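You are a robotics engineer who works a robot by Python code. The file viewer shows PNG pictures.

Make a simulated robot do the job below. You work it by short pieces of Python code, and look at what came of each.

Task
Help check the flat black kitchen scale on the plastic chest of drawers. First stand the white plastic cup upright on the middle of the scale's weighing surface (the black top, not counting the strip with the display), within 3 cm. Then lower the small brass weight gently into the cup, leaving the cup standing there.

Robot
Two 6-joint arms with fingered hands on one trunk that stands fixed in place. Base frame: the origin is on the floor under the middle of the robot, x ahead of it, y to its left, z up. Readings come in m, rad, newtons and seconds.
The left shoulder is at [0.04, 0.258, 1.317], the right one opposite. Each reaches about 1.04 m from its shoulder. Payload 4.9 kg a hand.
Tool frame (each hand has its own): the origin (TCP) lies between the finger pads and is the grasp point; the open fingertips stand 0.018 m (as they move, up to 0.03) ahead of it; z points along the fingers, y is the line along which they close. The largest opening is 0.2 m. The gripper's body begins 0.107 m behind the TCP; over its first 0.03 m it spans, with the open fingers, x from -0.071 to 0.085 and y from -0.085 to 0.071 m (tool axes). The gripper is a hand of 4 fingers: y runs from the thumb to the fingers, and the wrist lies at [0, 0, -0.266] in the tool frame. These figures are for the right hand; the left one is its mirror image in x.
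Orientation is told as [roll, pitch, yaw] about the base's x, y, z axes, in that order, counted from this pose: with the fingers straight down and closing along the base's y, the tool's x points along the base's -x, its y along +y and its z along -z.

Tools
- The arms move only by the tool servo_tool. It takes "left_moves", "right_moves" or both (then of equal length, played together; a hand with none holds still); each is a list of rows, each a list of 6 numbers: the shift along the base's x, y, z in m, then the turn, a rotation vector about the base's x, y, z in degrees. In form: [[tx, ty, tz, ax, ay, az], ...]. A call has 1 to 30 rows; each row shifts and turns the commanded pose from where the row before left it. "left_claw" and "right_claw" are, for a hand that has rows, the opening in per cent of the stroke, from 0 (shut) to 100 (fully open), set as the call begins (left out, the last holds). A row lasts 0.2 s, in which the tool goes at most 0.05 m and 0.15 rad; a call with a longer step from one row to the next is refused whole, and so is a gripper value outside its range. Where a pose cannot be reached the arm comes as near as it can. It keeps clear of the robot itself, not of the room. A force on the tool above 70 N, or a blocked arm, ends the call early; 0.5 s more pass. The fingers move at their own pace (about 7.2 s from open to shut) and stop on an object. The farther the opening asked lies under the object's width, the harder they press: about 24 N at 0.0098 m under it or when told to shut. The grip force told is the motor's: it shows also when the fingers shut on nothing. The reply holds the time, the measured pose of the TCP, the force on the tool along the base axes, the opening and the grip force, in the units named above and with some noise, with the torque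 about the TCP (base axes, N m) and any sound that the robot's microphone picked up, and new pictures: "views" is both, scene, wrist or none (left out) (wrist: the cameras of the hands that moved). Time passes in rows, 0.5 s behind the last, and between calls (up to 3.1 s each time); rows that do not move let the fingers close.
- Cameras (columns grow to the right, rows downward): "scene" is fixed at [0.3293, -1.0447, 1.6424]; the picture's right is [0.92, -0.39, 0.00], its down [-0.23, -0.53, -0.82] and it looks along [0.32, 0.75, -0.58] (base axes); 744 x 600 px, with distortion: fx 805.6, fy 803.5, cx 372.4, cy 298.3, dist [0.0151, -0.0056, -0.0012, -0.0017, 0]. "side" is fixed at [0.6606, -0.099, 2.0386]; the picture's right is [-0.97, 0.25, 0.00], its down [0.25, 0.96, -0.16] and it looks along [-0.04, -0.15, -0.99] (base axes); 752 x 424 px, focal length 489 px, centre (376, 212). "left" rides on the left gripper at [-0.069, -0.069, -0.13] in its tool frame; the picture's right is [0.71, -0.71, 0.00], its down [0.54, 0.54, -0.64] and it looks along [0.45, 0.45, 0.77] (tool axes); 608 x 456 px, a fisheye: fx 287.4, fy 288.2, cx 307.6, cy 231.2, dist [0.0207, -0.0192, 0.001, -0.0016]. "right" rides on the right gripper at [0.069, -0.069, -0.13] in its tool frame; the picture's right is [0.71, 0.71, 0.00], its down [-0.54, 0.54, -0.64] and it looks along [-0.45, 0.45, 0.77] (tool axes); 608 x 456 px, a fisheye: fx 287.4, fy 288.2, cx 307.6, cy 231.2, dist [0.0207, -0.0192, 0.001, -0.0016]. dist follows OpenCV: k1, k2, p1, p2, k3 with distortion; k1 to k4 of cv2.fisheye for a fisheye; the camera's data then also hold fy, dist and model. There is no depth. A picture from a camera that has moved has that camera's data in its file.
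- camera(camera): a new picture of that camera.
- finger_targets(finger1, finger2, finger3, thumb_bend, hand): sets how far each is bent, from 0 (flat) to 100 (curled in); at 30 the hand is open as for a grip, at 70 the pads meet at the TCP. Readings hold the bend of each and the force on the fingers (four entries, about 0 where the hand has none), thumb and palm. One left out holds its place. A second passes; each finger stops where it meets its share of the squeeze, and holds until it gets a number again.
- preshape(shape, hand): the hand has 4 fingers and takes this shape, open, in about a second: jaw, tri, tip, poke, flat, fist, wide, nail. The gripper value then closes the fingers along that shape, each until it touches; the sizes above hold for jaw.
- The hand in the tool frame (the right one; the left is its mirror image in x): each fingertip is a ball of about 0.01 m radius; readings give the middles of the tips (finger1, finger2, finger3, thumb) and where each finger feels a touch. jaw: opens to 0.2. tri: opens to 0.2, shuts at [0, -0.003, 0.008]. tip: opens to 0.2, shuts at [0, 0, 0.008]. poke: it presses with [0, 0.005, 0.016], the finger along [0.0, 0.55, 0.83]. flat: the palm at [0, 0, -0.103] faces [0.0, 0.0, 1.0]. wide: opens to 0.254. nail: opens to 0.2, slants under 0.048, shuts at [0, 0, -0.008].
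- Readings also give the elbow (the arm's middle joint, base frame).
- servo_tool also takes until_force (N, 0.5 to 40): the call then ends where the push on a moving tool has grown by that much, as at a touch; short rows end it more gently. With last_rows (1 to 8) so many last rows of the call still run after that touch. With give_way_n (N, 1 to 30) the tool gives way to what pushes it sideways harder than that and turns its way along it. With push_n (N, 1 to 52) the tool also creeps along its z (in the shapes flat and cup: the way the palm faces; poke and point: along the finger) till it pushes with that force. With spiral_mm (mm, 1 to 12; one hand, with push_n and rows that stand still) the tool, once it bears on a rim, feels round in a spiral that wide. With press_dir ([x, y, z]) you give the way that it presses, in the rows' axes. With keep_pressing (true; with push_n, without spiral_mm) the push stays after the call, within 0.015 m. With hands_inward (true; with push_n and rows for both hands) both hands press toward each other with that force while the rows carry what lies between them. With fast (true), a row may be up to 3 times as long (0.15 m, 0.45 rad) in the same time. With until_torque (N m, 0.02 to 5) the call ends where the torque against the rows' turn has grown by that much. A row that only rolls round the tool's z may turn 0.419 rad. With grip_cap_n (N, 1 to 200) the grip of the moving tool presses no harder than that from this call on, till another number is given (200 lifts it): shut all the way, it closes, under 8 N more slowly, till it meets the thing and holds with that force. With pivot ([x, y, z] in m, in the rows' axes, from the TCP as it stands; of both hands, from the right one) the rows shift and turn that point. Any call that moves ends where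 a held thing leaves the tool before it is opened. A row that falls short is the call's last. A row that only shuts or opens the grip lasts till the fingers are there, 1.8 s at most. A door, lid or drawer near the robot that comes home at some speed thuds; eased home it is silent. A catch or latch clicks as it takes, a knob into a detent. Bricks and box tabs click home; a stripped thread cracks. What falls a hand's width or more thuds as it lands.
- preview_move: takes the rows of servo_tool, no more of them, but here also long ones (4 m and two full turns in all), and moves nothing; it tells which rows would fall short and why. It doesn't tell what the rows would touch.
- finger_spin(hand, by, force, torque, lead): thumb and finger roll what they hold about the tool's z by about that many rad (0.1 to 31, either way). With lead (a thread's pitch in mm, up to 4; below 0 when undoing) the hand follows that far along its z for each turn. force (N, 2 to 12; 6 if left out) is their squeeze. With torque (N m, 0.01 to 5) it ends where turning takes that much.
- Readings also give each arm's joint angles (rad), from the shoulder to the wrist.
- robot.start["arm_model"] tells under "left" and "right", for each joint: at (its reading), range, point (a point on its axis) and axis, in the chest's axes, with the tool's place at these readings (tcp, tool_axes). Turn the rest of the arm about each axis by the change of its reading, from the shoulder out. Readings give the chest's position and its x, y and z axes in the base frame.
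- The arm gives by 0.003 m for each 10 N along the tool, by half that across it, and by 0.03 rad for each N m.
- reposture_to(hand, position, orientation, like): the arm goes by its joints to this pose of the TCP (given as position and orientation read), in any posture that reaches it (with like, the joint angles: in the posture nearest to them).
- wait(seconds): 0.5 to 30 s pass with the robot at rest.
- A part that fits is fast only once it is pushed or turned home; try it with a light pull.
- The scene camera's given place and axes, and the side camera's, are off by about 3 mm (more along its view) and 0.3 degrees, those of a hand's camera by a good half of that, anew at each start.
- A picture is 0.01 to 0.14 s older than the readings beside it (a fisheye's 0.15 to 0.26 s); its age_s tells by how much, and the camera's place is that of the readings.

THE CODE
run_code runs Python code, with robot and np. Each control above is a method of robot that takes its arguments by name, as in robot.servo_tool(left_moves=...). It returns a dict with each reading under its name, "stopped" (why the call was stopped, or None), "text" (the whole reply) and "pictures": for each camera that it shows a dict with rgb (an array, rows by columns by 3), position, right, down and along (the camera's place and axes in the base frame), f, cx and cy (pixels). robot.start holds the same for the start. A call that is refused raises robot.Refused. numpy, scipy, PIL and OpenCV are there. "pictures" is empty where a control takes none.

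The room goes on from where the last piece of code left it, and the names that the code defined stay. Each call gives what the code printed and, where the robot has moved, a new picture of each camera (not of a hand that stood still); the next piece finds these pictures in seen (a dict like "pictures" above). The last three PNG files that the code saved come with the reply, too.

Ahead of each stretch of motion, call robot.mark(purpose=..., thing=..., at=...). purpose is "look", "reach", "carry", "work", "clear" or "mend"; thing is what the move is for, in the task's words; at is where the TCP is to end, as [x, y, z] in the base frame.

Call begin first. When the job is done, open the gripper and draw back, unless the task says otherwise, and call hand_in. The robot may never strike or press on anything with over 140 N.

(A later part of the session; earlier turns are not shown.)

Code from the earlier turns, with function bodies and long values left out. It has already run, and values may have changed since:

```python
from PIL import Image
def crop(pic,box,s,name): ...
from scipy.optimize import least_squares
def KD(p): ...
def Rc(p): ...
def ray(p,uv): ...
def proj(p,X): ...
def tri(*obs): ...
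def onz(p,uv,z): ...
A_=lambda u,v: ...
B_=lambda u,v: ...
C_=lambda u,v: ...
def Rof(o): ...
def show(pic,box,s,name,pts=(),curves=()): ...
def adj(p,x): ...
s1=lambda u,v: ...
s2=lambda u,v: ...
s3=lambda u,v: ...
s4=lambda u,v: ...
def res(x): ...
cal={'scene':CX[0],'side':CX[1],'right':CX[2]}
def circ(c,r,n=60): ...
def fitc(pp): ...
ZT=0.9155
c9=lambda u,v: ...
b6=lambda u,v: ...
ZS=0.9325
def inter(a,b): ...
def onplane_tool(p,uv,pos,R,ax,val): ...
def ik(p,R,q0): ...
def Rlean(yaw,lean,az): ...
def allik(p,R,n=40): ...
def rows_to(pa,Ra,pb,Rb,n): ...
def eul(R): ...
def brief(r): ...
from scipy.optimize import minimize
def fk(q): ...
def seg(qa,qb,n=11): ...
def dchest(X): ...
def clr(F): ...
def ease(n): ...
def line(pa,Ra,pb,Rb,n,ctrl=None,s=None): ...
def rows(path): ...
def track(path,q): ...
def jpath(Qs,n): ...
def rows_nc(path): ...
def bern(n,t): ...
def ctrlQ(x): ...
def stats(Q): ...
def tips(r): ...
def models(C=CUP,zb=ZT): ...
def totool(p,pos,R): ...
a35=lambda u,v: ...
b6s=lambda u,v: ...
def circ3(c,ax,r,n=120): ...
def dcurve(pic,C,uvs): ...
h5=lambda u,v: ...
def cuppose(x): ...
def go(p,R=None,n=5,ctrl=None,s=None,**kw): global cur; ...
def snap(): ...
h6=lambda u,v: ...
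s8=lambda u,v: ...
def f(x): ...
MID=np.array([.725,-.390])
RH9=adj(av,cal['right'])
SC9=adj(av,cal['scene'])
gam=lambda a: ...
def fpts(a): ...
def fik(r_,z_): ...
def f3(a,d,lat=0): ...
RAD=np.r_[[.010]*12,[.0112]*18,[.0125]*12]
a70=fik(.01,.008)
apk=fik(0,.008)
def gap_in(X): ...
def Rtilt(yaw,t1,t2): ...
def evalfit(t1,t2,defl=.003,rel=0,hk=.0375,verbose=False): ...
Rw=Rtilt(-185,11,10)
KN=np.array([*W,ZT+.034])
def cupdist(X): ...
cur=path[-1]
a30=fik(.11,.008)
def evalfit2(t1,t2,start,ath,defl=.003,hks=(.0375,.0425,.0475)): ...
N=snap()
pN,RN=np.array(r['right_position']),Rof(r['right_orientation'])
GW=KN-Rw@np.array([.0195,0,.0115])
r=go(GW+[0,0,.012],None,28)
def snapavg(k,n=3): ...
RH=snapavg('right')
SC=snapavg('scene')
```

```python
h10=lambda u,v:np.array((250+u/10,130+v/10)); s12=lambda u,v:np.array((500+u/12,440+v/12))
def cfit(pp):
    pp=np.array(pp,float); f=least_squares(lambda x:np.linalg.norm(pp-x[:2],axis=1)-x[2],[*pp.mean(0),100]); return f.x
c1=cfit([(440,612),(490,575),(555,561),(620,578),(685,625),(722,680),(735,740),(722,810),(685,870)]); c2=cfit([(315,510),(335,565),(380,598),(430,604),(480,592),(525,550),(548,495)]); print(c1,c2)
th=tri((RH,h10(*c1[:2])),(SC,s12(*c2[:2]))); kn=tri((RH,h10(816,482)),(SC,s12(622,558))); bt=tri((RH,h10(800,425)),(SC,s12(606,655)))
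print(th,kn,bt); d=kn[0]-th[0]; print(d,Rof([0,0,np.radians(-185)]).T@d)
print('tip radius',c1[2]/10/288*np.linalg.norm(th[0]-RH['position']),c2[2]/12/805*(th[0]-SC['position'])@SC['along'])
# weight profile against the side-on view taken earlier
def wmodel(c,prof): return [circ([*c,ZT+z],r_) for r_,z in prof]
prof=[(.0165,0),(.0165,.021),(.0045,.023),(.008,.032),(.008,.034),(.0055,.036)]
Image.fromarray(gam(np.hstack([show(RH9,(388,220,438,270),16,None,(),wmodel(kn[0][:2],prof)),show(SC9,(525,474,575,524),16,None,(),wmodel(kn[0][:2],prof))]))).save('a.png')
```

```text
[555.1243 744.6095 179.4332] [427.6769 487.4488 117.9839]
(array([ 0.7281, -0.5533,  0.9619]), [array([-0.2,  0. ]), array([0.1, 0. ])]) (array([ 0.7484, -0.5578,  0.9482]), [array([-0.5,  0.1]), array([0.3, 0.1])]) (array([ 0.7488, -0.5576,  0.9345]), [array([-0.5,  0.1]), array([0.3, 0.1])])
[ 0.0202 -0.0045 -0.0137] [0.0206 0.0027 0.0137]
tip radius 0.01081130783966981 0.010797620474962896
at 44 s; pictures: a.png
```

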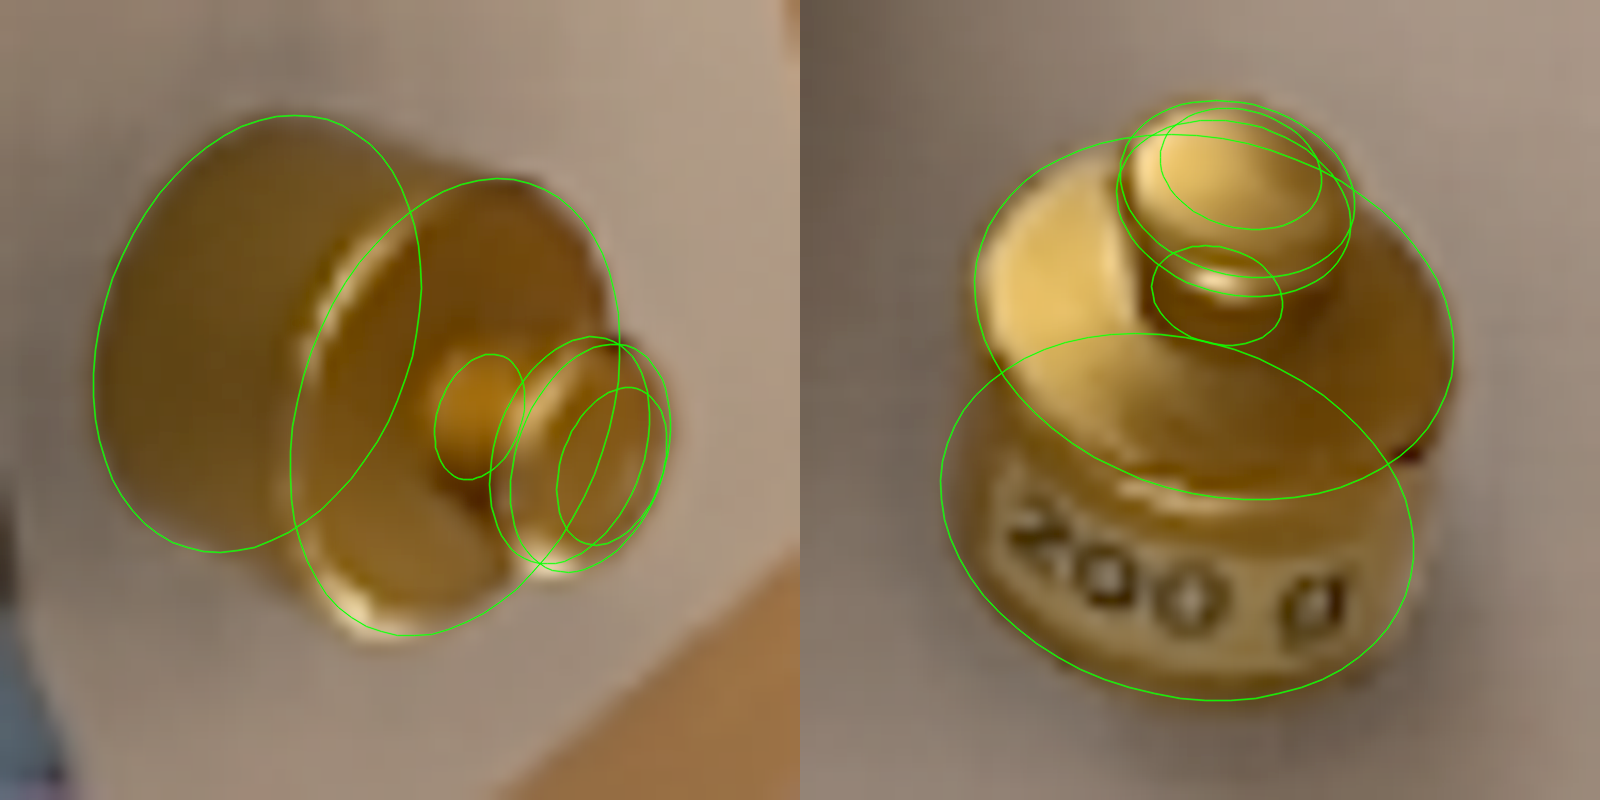

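```python
T=tips(r)
tiles=[]
for i in(0,1):
    u=proj(RH,T[i])[0].round().astype(int); v=proj(SC,T[i])[0].round().astype(int); print(i,u,v)
    tiles.append(np.hstack([show(RH,(u[0]-35,u[1]-35,u[0]+35,u[1]+35),8,None,[T[i]]),show(SC,(v[0]-20,v[1]-20,v[0]+20,v[1]+20),14,None,[T[i]])]))
Image.fromarray(gam(np.vstack(tiles))).save('a.png')
raw=robot.camera(camera='right')['pictures']['right']; pN,RN=np.array(r['right_position']),Rof(r['right_orientation'])
Tt=totool(raw,pN,RN); print(Tt['position'],Tt['right'],Tt['down'],Tt['along'])
```

```text
0 [426 114] [609 456]
1 [386 271] [573 547]
[ 0.069  -0.0694 -0.1286] [0.7067 0.7075 0.002 ] [-0.541   0.5422 -0.6428] [-0.456   0.4533  0.7659]
at 44 s; pictures: a.png
```

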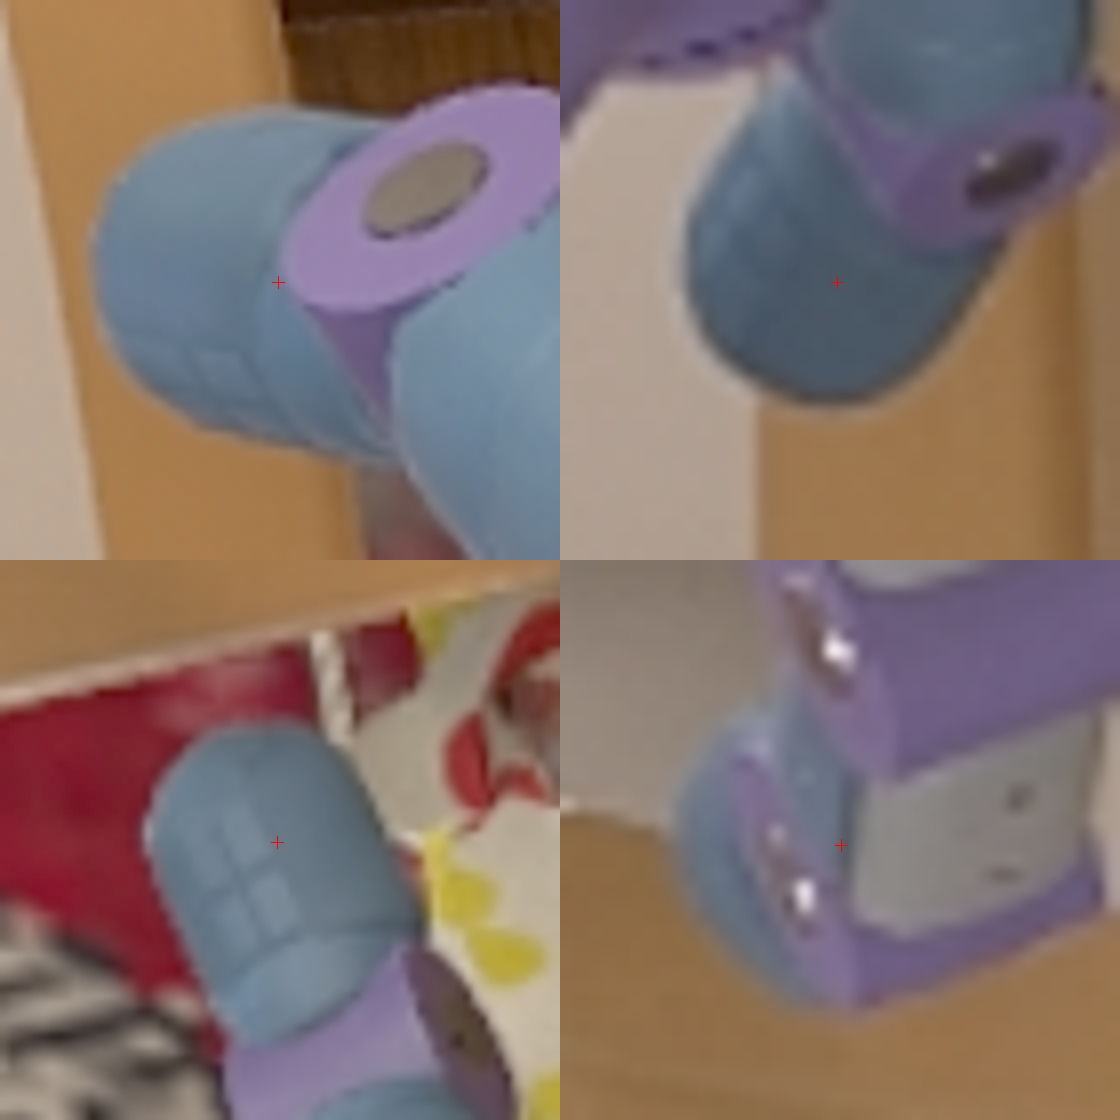

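```python
f1=tri((RH,np.array((391+256/8,79+270/8))),(SC,np.array((589+(829-560)/14,436+262/14))))
f2=tri((RH,np.array((351+263/8,236+(838-560)/8))),(SC,np.array((553+(830-560)/14,527+(850-560)/14))))
for X,t in((f1,T[0]),(f2,T[1]),(th,T[3])): print(X,X[0]-t,RN.T@(X[0]-t))
```

```text
(array([ 0.8123, -0.5639,  0.9782]), [array([ 0.8, -0.3]), array([-0.4,  0.1])]) [-0.0003  0.0017  0.0007] [-0.0003 -0.0018 -0.0005]
(array([ 0.7218, -0.6354,  0.9481]), [array([ 0.3, -0.1]), array([-0.2, -0. ])]) [-0.0007  0.0007 -0.0009] [-0.0009 -0.0005  0.0009]
(array([ 0.7281, -0.5533,  0.9619]), [array([-0.2,  0. ]), array([0.1, 0. ])]) [ 0.      0.0036 -0.0004] [-0.0004 -0.0034  0.001 ]
at 44 s; pictures: none, as the robot has not moved
```

```python
Ry=Rof([0,0,np.radians(-185)])
GW=cur[0]+Ry@np.array([.0017,.002,.0123])
robot.mark(purpose='reach',thing='small brass weight',at=GW.tolist())
r=go(GW,None,10); brief(r); print(cur[0])
RH=snapavg('right'); SC=snapavg('scene'); W=kn[0][:2].copy()
show(RH,(250,130,400,260),8,'a.png',(),wmodel(W,[(.0165,.021),(.008,.033)])); show(SC,(500,440,590,530),12,'b.png',(),wmodel(W,[(.0165,.021),(.008,.033)]));
if max(r['right_finger forces'])<.5 and r['right_fingertips'][0][0]>.106:
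    r=robot.finger_targets(hand='right',finger1=70); print(r['clock'],r['right_fingertips'],r['right_finger forces'])
    r=robot.wait(seconds=2.0); print(r['clock'],r['right_fingertips'],r['right_finger forces'])
```

```text
stopped None
clock 46.1
right_position [0.7283, -0.5604, 0.9575]
right_orientation [-0.177, 0.19, 3.036]
right_ft_force [-0.2, 0.4, -0.1]
right_torque [0.0, 0.01, 0.03]
right_gripper_width 0.0945
right_gripper_force 0.1
right_shape fingers
right_bend [30.0, 42.0, 42.0, 70.0]
right_finger forces [0.1, 0.0, 0.1, 0.1, 0.0, 0.1]
right_fingertips [[0.1092, -0.0001, 0.008], [-0.0001, 0.0806, 0.0078], [-0.08, -0.0002, 0.0077], [-0.0003, 0.0001, 0.0084]]
right_joint angles [0.906, 0.55, 0.0, 0.855, 1.262, -2.073, 2.04]
right_elbow [0.309, -0.4542, 1.1448]
right joints allow a turn about the tool's z of [0.873, -4.887]
[ 0.7281 -0.5599  0.9566]
47.4 [[0.0824, 0.0001, 0.0153], [-0.0001, 0.0806, 0.0078], [-0.08, -0.0002, 0.0077], [-0.0003, 0.0001, 0.0084]] [0.0, 0.0, 0.0, 0.0, 0.0, 0.1]
49.4 [[0.0435, 0.0002, 0.0174], [-0.0001, 0.0806, 0.0078], [-0.08, -0.0002, 0.0077], [-0.0003, 0.0001, 0.0084]] [0.0, 0.1, 0.1, 0.0, 0.0, 0.0]
at 49 s; pictures: scene, right, side, a.png, b.png
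```

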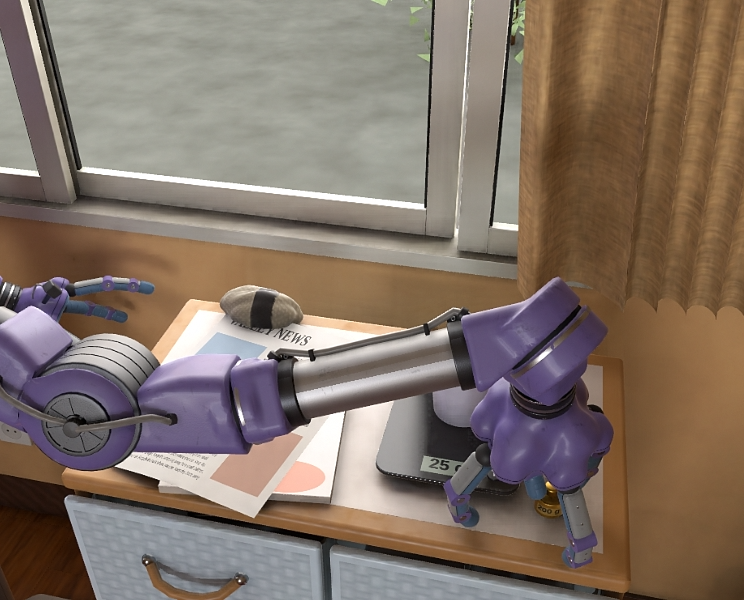

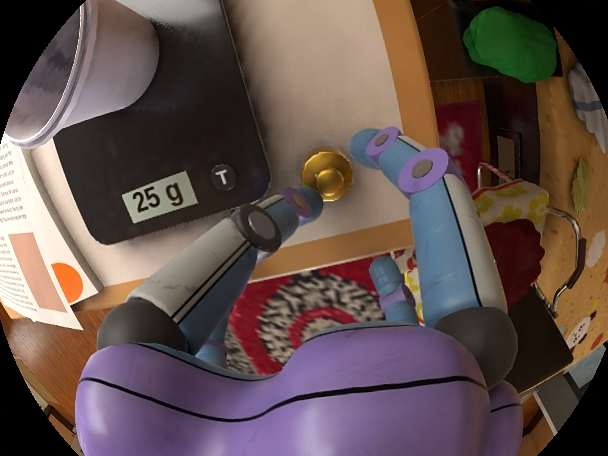

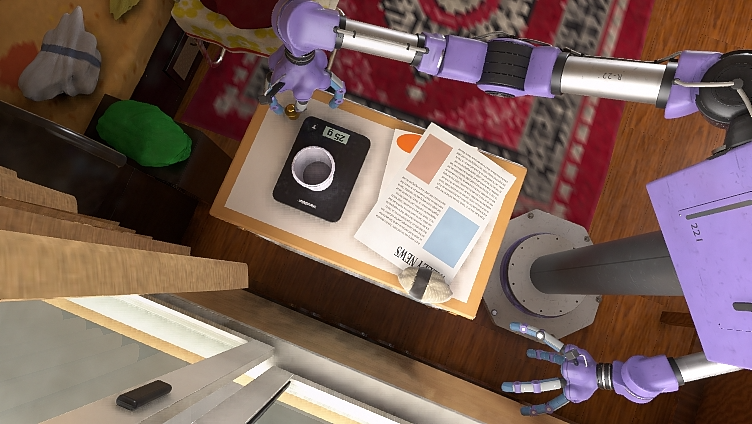

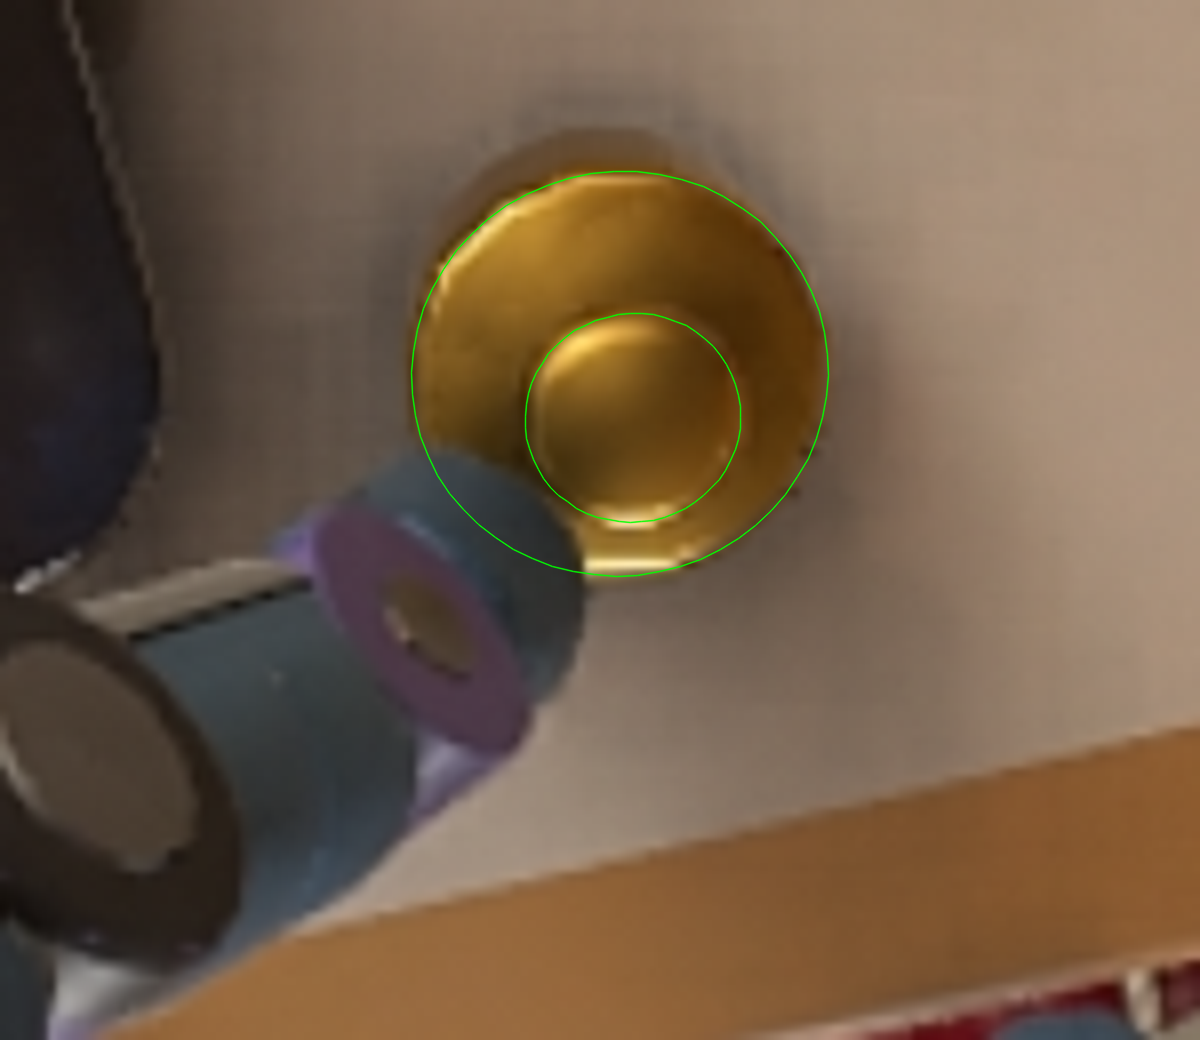

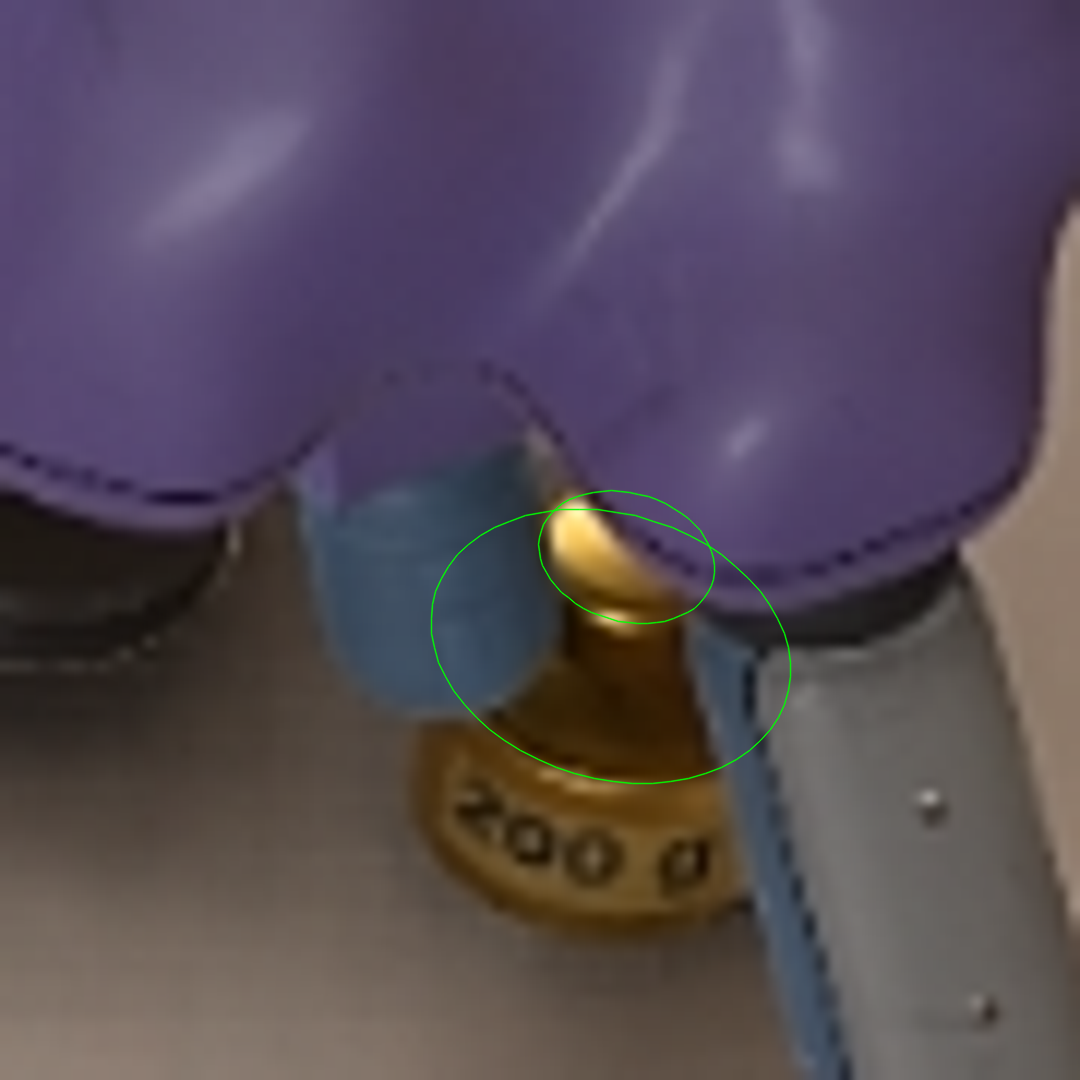

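```python
r=robot.wait(seconds=1.5); brief(r)
RH=snapavg('right'); SC=snapavg('scene')
show(RH,(250,130,400,260),8,'a.png',(),wmodel(W,[(.0165,.021),(.008,.033)])); show(SC,(500,440,590,530),12,'b.png',(),wmodel(W,[(.0165,0),(.0165,.021),(.008,.033)]));
```

```text
stopped None
clock 50.9
right_position [0.7285, -0.5603, 0.9575]
right_orientation [-0.177, 0.19, 3.036]
right_ft_force [0.7, 0.3, 0.4]
right_torque [-0.02, 0.03, -0.01]
right_gripper_width 0.0179
right_gripper_force 3.3
right_shape fingers
right_bend [59.0, 42.0, 42.0, 86.0]
right_finger forces [3.4, 0.1, 0.1, 0.0, 2.6, 0.0]
right_fingertips [[0.0321, -0.0001, 0.0148], [-0.0001, 0.0806, 0.0078], [-0.08, -0.0002, 0.0077], [-0.0003, 0.0001, 0.0084]]
right_joint angles [0.906, 0.55, 0.0, 0.855, 1.262, -2.072, 2.04]
right_elbow [0.309, -0.4542, 1.1448]
right_mean force [0.48, -0.02, -0.23]
right_touch [[0.0251, -0.0009, 0.014], None, None, [0.008, -0.0009, 0.0102]]
at 51 s; pictures: scene, right, side, a.png, b.png
```

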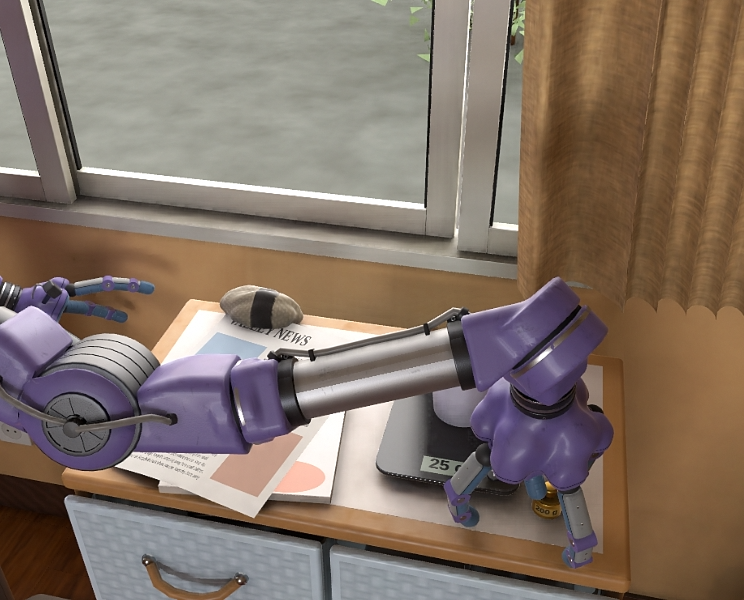

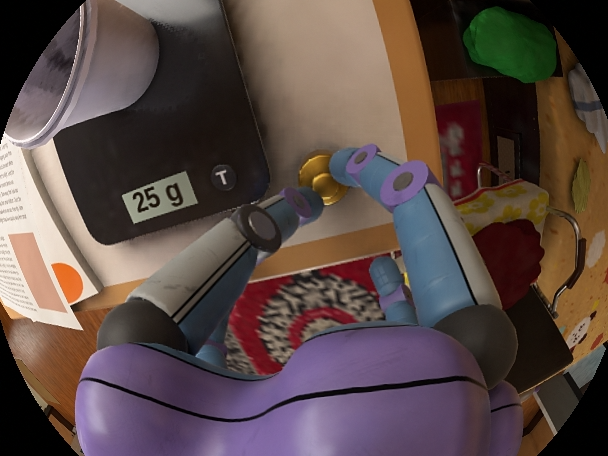

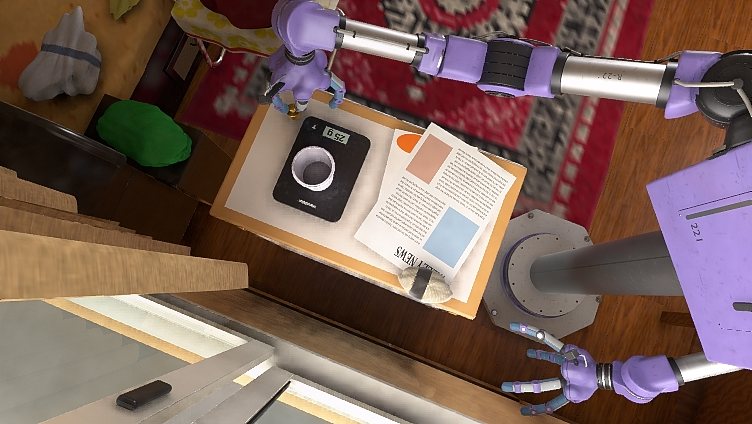

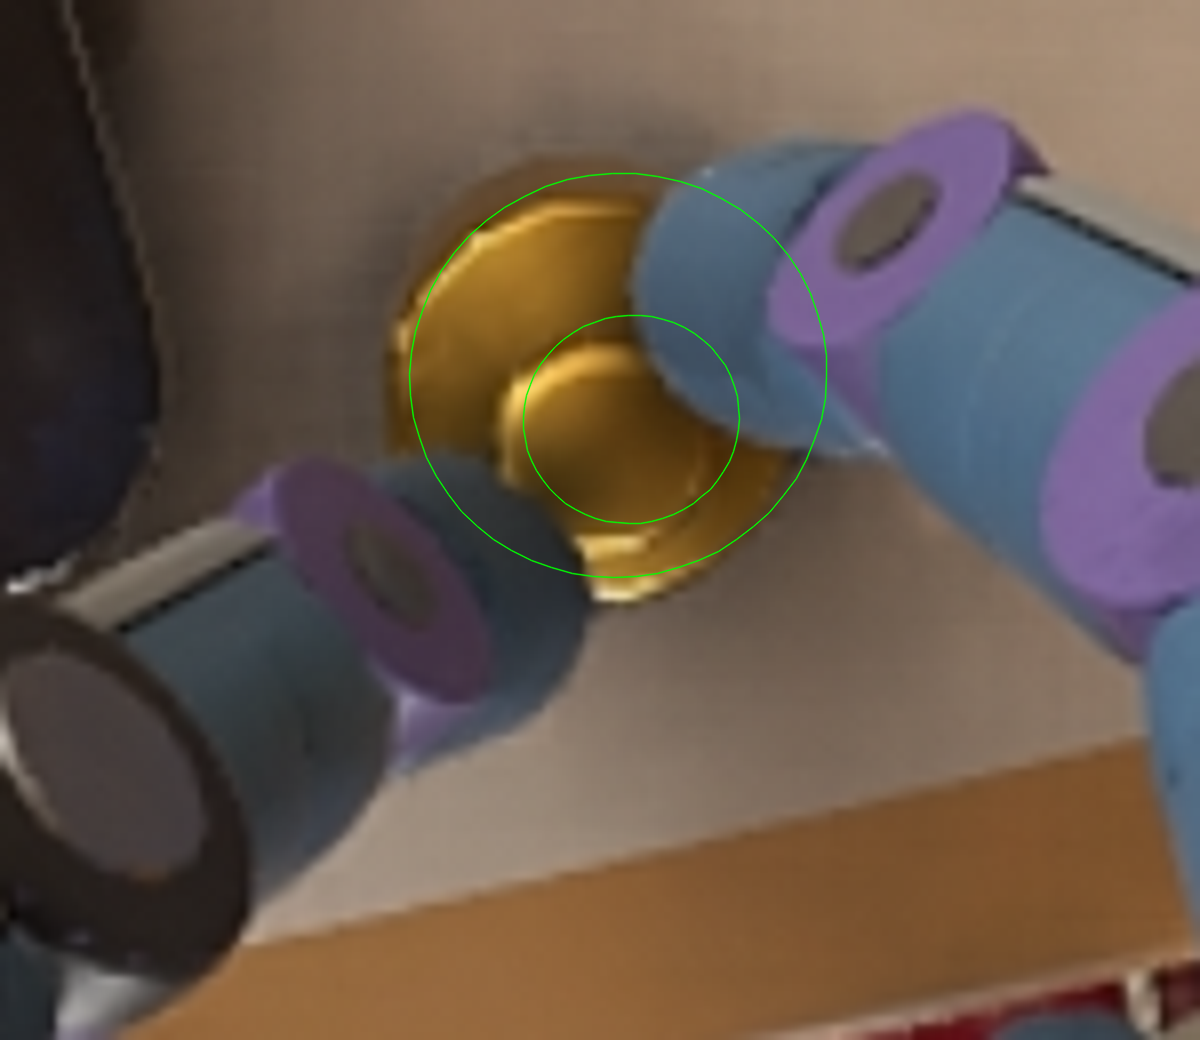

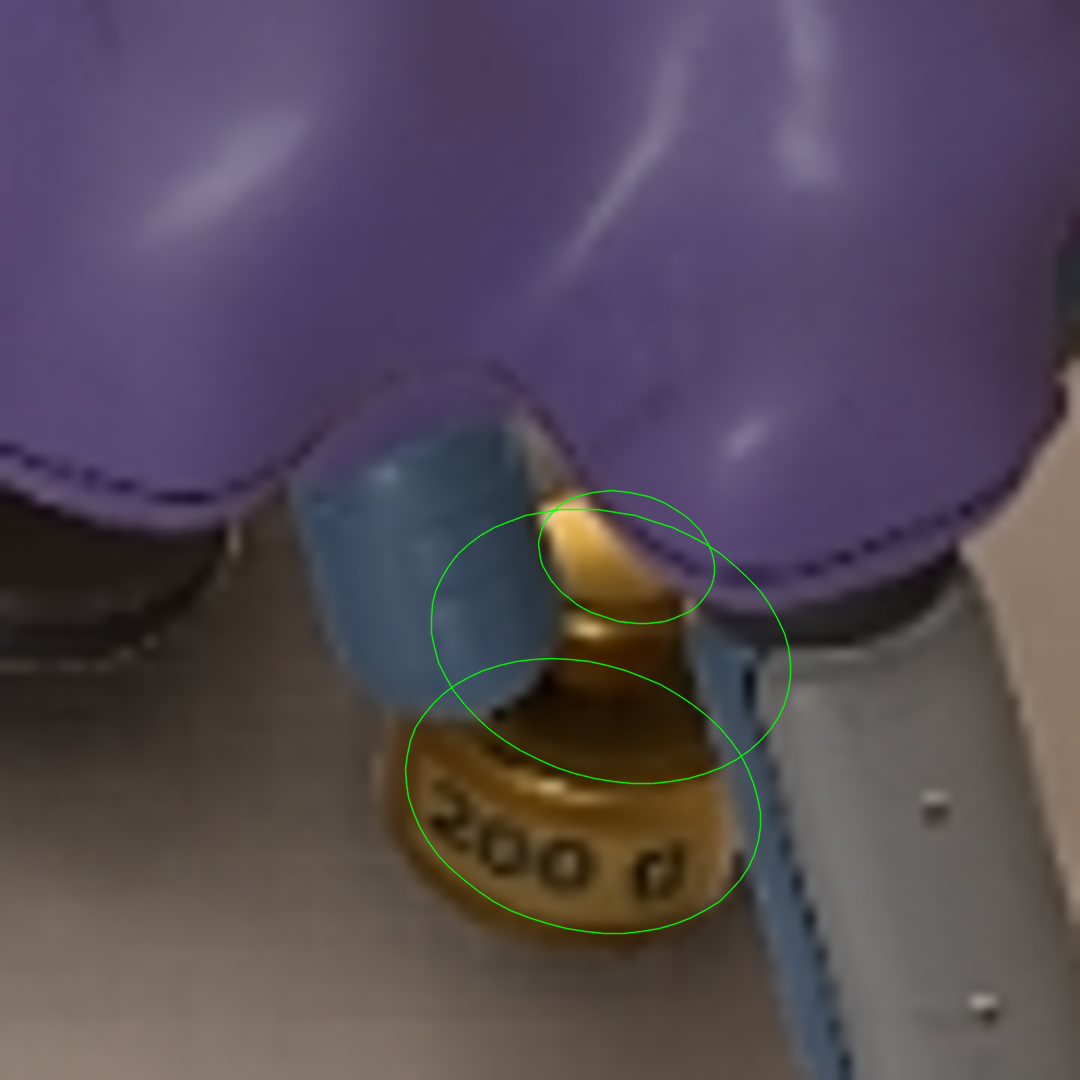

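```python
tl=[show(RH,(230,130,400,280),3.5,None)]
for i in range(2):
    r=robot.wait(seconds=.5); print(r['clock'],r['right_bend'],r['right_finger forces'],r['right_fingertips'][::3],r.get('right_touch'),r['right_mean force'])
    tl.append(show(snapavg('right',1),(230,130,400,280),3.5,None))
Image.fromarray(np.hstack(tl)).save('a.png')
```

```text
51.4 [59.0, 42.0, 42.0, 86.0] [3.3, 0.0, 0.0, 0.0, 2.7, 0.0] [[0.0321, -0.0001, 0.0148], [-0.0003, 0.0001, 0.0084]] [[0.0252, -0.0007, 0.014], None, None, [0.009, -0.0009, 0.0096]] [0.42, -0.21, 0.63]
51.9 [59.0, 42.0, 42.0, 86.0] [3.4, 0.0, 0.0, 0.0, 2.7, 0.0] [[0.0321, -0.0001, 0.0148], [-0.0003, 0.0001, 0.0084]] [[0.0252, -0.0007, 0.0141], None, None, [0.0078, -0.0015, 0.01]] [0.87, -0.16, 0.61]
at 52 s; pictures: scene, side, a.png
```

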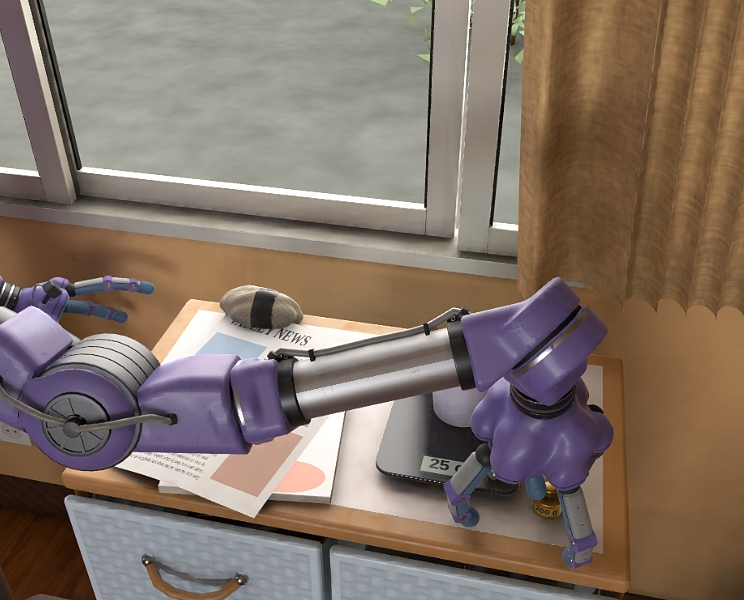

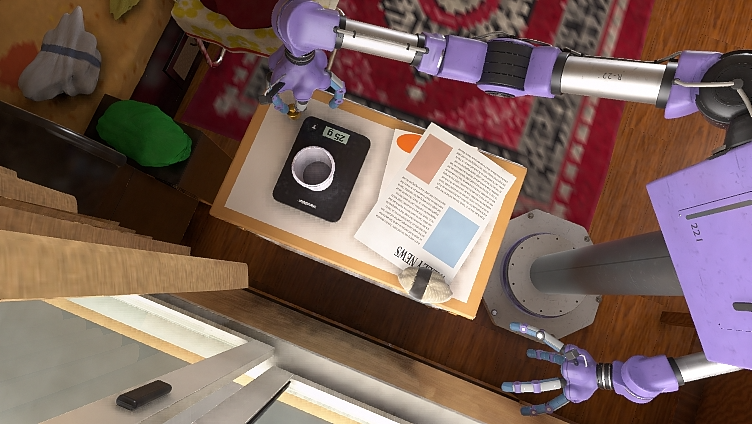

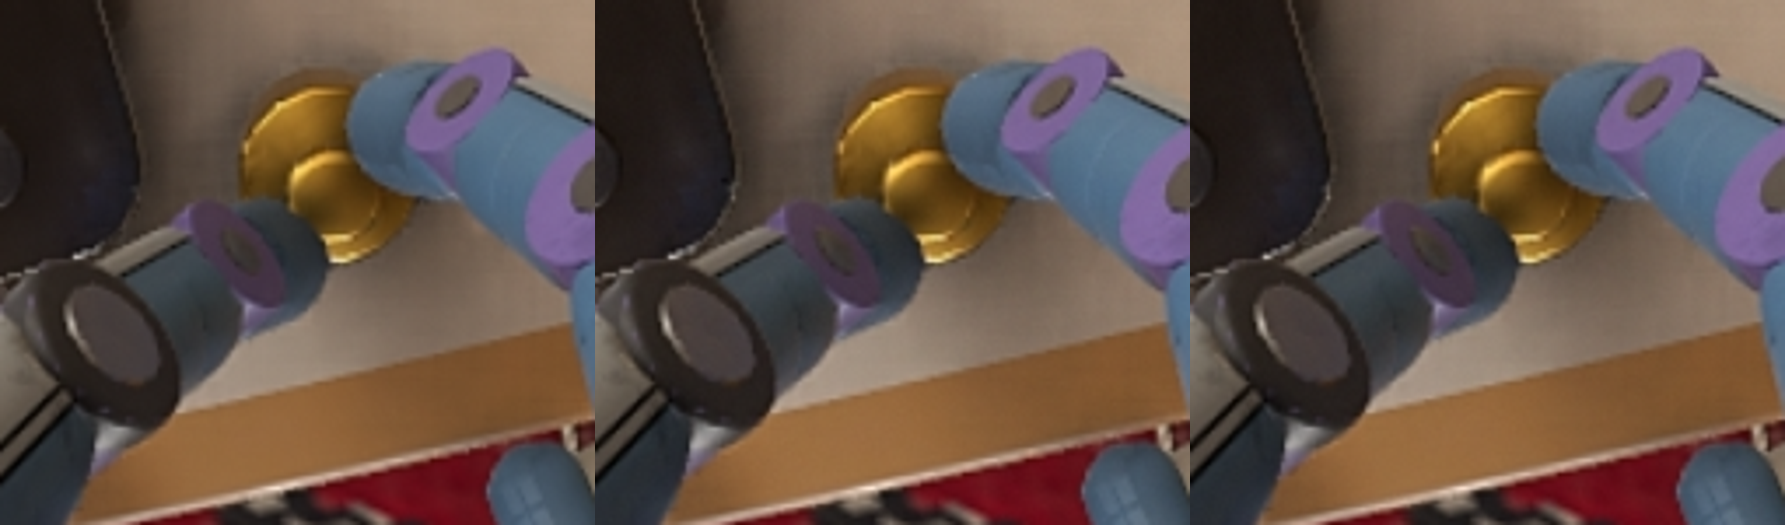

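```python
RHg=snapavg('right'); rg=r
KT=np.array([.0165,-.0007,.012])   # knob in the tool frame
PW=np.array([*MID,GW[2]+ZS-ZT+.003]); PW[:2]+=(Ry@np.array([-.003,.005,0]))[:2]-(Rw@KT)[:2]
robot.mark(purpose='carry',thing='small brass weight',at=PW.tolist())
r=go(cur[0]+[0,0,.006],None,7,s=np.array([0,0,0,0,.12,.4,.75,1]),grip_cap_n=24); brief(r)
RH=snapavg('right'); SC=snapavg('scene')
Image.fromarray(np.hstack([show(v,(270,135,380,235),8,None) for v in(RHg,RH)])).save('a.png'); show(SC,(500,440,590,530),10,'b.png',(),wmodel(W,[(.0165,0),(.0165,.021),(.008,.033)]));
```

```text
stopped None
clock 53.7
right_position [0.7287, -0.5605, 0.9636]
right_orientation [-0.177, 0.19, 3.036]
right_ft_force [0.6, 0.1, 1.0]
right_torque [-0.01, 0.02, 0.0]
right_gripper_width 0.0154
right_gripper_force 1.6
right_shape fingers
right_bend [60.0, 42.0, 42.0, 86.0]
right_finger forces [2.0, 0.1, 0.0, 0.0, 1.6, 0.0]
right_fingertips [[0.0302, 0.0003, 0.0149], [-0.0001, 0.0806, 0.0078], [-0.08, -0.0002, 0.0077], [-0.0003, 0.0001, 0.0084]]
right_joint angles [0.911, 0.55, 0.0, 0.86, 1.269, -2.086, 2.051]
right_elbow [0.3114, -0.4541, 1.1459]
right_touch [[0.0226, 0.0004, 0.0191], None, None, [0.0062, 0.0003, 0.0184]]
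right joints allow a turn about the tool's z of [0.873, -5.061]
at 54 s; pictures: scene, right, side, a.png, b.png
```

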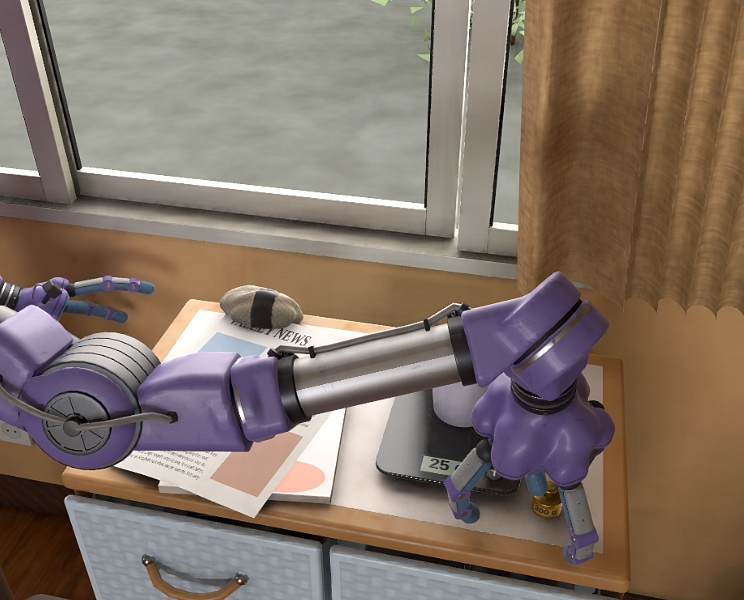

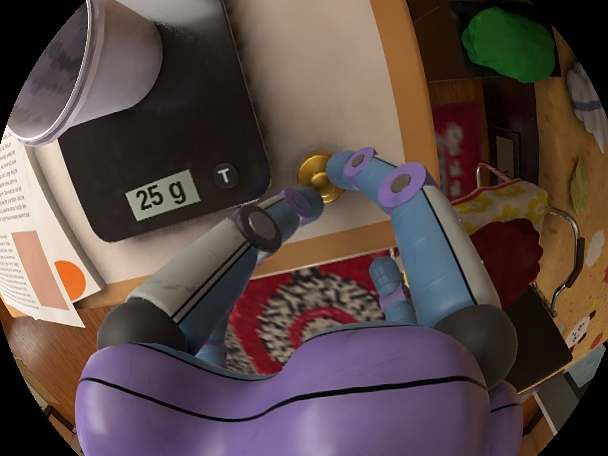

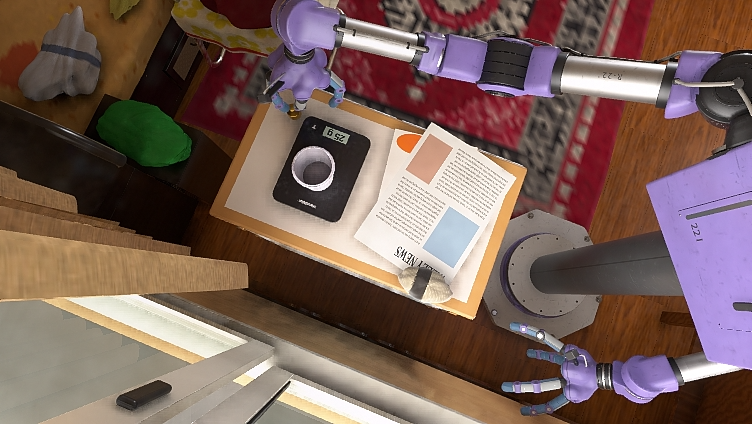

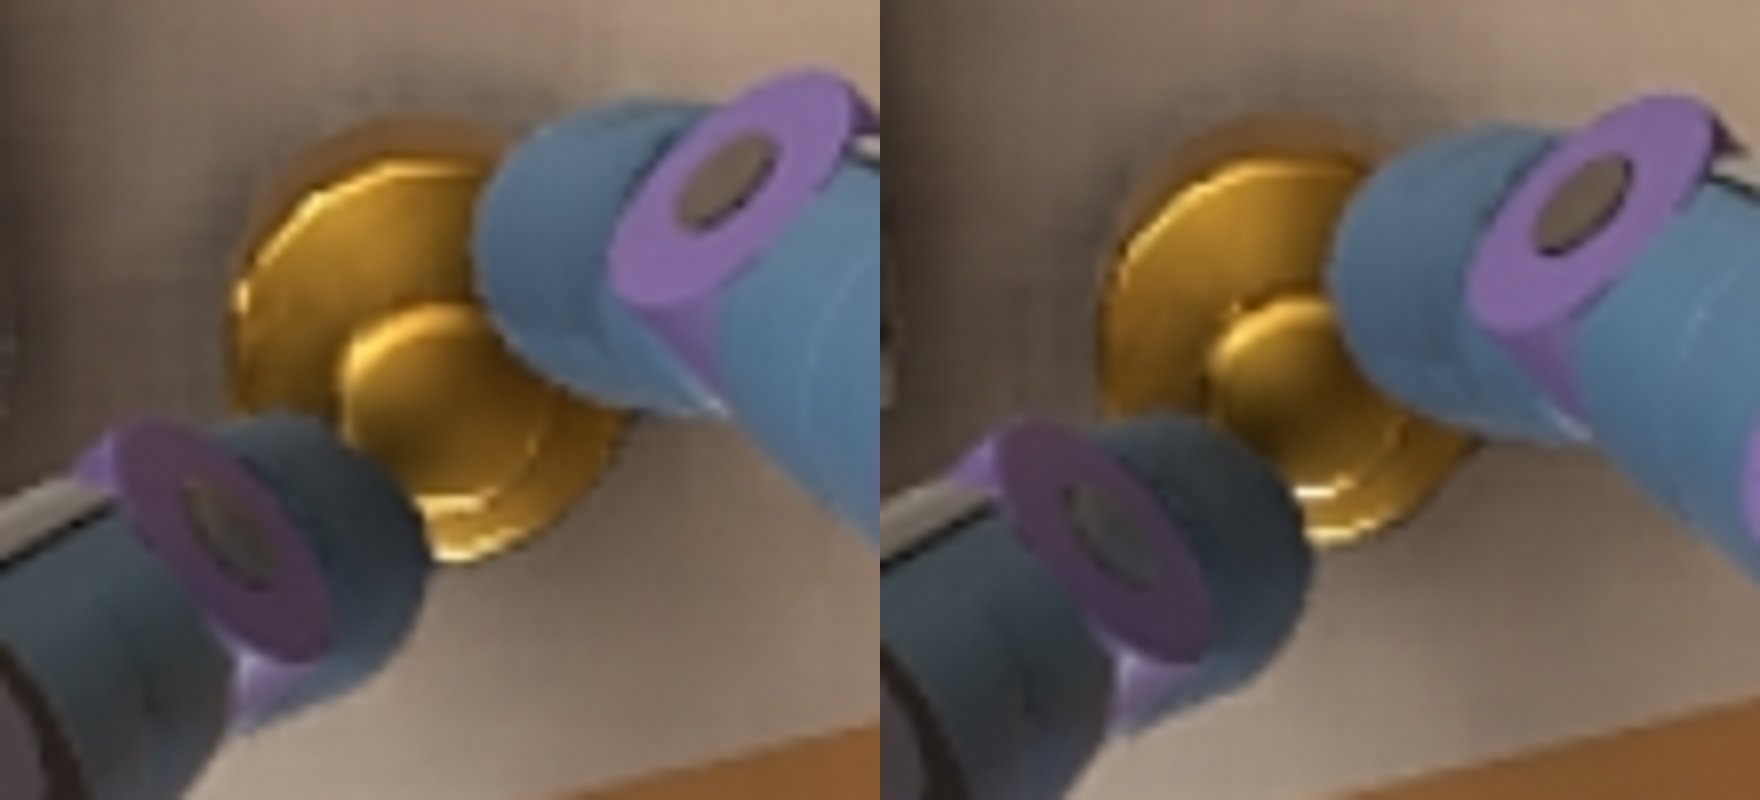

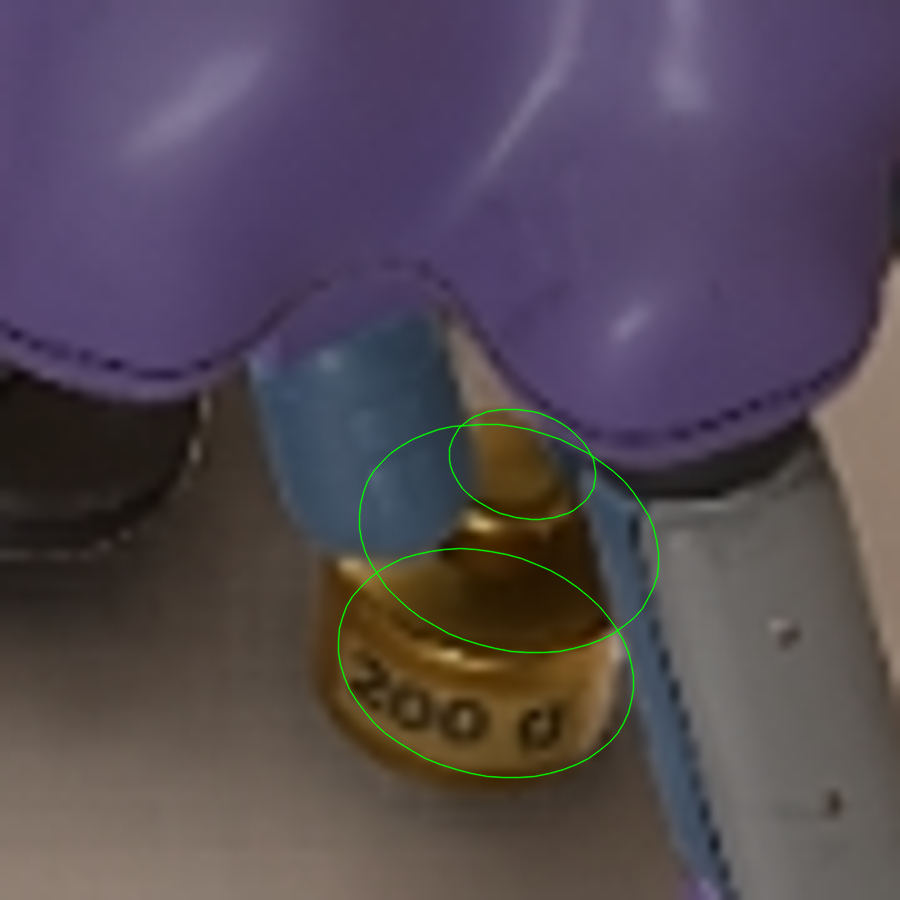

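```python
h8=lambda u,v:np.array((270+u/8,135+v/8))
def fitw(pic,uvs,z,r0):
    s=least_squares(lambda x:dcurve(pic,circ([x[0],x[1],z],x[2],120),uvs),[*W,r0],x_scale=.001); return s.x,np.abs(s.fun).max()
print('pinched',fitw(RHg,[h8(*p) for p in[(226,370),(238,295),(300,205),(420,158),(450,562),(560,510),(625,425)]],ZT+.0205,.0165), fitw(RHg,[h8(*p) for p in[(338,400),(360,338),(430,303),(450,510),(500,495)]],ZT+.033,.008))
wn=fitw(RH,[h8(p[0]-880,p[1]) for p in[(1100,360),(1118,270),(1190,187),(1300,156),(1320,548),(1410,515),(1475,445)]],ZT+.0205,.0165); print('now',wn,fitw(RH,[h8(p[0]-880,p[1]) for p in[(1205,390),(1228,332),(1300,296),(1320,500),(1390,455)]],ZT+.033,.008))
print(W,cur[0],GW)
```

```text
pinched (array([ 0.7454, -0.5576,  0.0165]), np.float64(0.5257879587886115)) (array([ 0.7456, -0.5577,  0.0081]), np.float64(0.28115565716815405))
now (array([ 0.7456, -0.5602,  0.0167]), np.float64(0.24122746581931923)) (array([ 0.7454, -0.5601,  0.0081]), np.float64(0.31700287285952206))
[ 0.7484 -0.5578] [ 0.7281 -0.5599  0.9626] [ 0.7281 -0.5599  0.9566]
at 54 s; pictures: none, as the robot has not moved
```

```python
GW2=GW+Ry@np.array([-.0015,-.0003,.0028])
robot.mark(purpose='mend',thing='small brass weight',at=GW2.tolist())
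r=robot.finger_targets(hand='right',finger1=30); print(r['clock'],r['right_fingertips'][::3],r['right_finger forces'])
r=go(GW2,None,4,ctrl=[cur[0]+Ry@np.array([-.003,0,.003])],grip_cap_n=200); brief(r)
RH=snapavg('right'); SC=snapavg('scene')
show(RH,(270,135,380,235),8,'a.png'); show(SC,(500,440,590,530),10,'b.png',(),wmodel(W,[(.0165,0),(.0165,.021),(.008,.033)]));
if max(r['right_finger forces'])<1:
    r=robot.finger_targets(hand='right',finger1=70); print(r['clock'],r['right_fingertips'][::3],r['right_finger forces'])
```

```text
55.0 [[0.0785, 0.0006, 0.0193], [-0.0003, 0.0001, 0.0084]] [0.1, 0.1, 0.0, 0.2, 0.5, 0.0]
stopped None
clock 56.3
right_position [0.7263, -0.5599, 0.9562]
right_orientation [-0.177, 0.19, 3.036]
right_ft_force [-0.3, 0.4, -0.4]
right_torque [0.0, 0.01, 0.03]
right_gripper_width 0.0963
right_gripper_force 0.3
right_shape fingers
right_bend [28.0, 42.0, 42.0, 70.0]
right_finger forces [0.0, 0.1, 0.0, 0.1, 0.1, 0.0]
right_fingertips [[0.1114, 0.0007, 0.0089], [-0.0001, 0.0806, 0.0078], [-0.08, -0.0002, 0.0077], [-0.0003, 0.0001, 0.0084]]
right_joint angles [0.892, 0.552, 0.0, 0.869, 1.269, -2.073, 2.044]
right_elbow [0.3098, -0.4535, 1.143]
right joints allow a turn about the tool's z of [0.873, -5.061]
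57.6 [[0.0701, 0.0001, 0.0175], [-0.0003, 0.0001, 0.0084]] [0.1, 0.0, 0.0, 0.0, 0.1, 0.0]
at 58 s; pictures: scene, right, side, a.png, b.png
```

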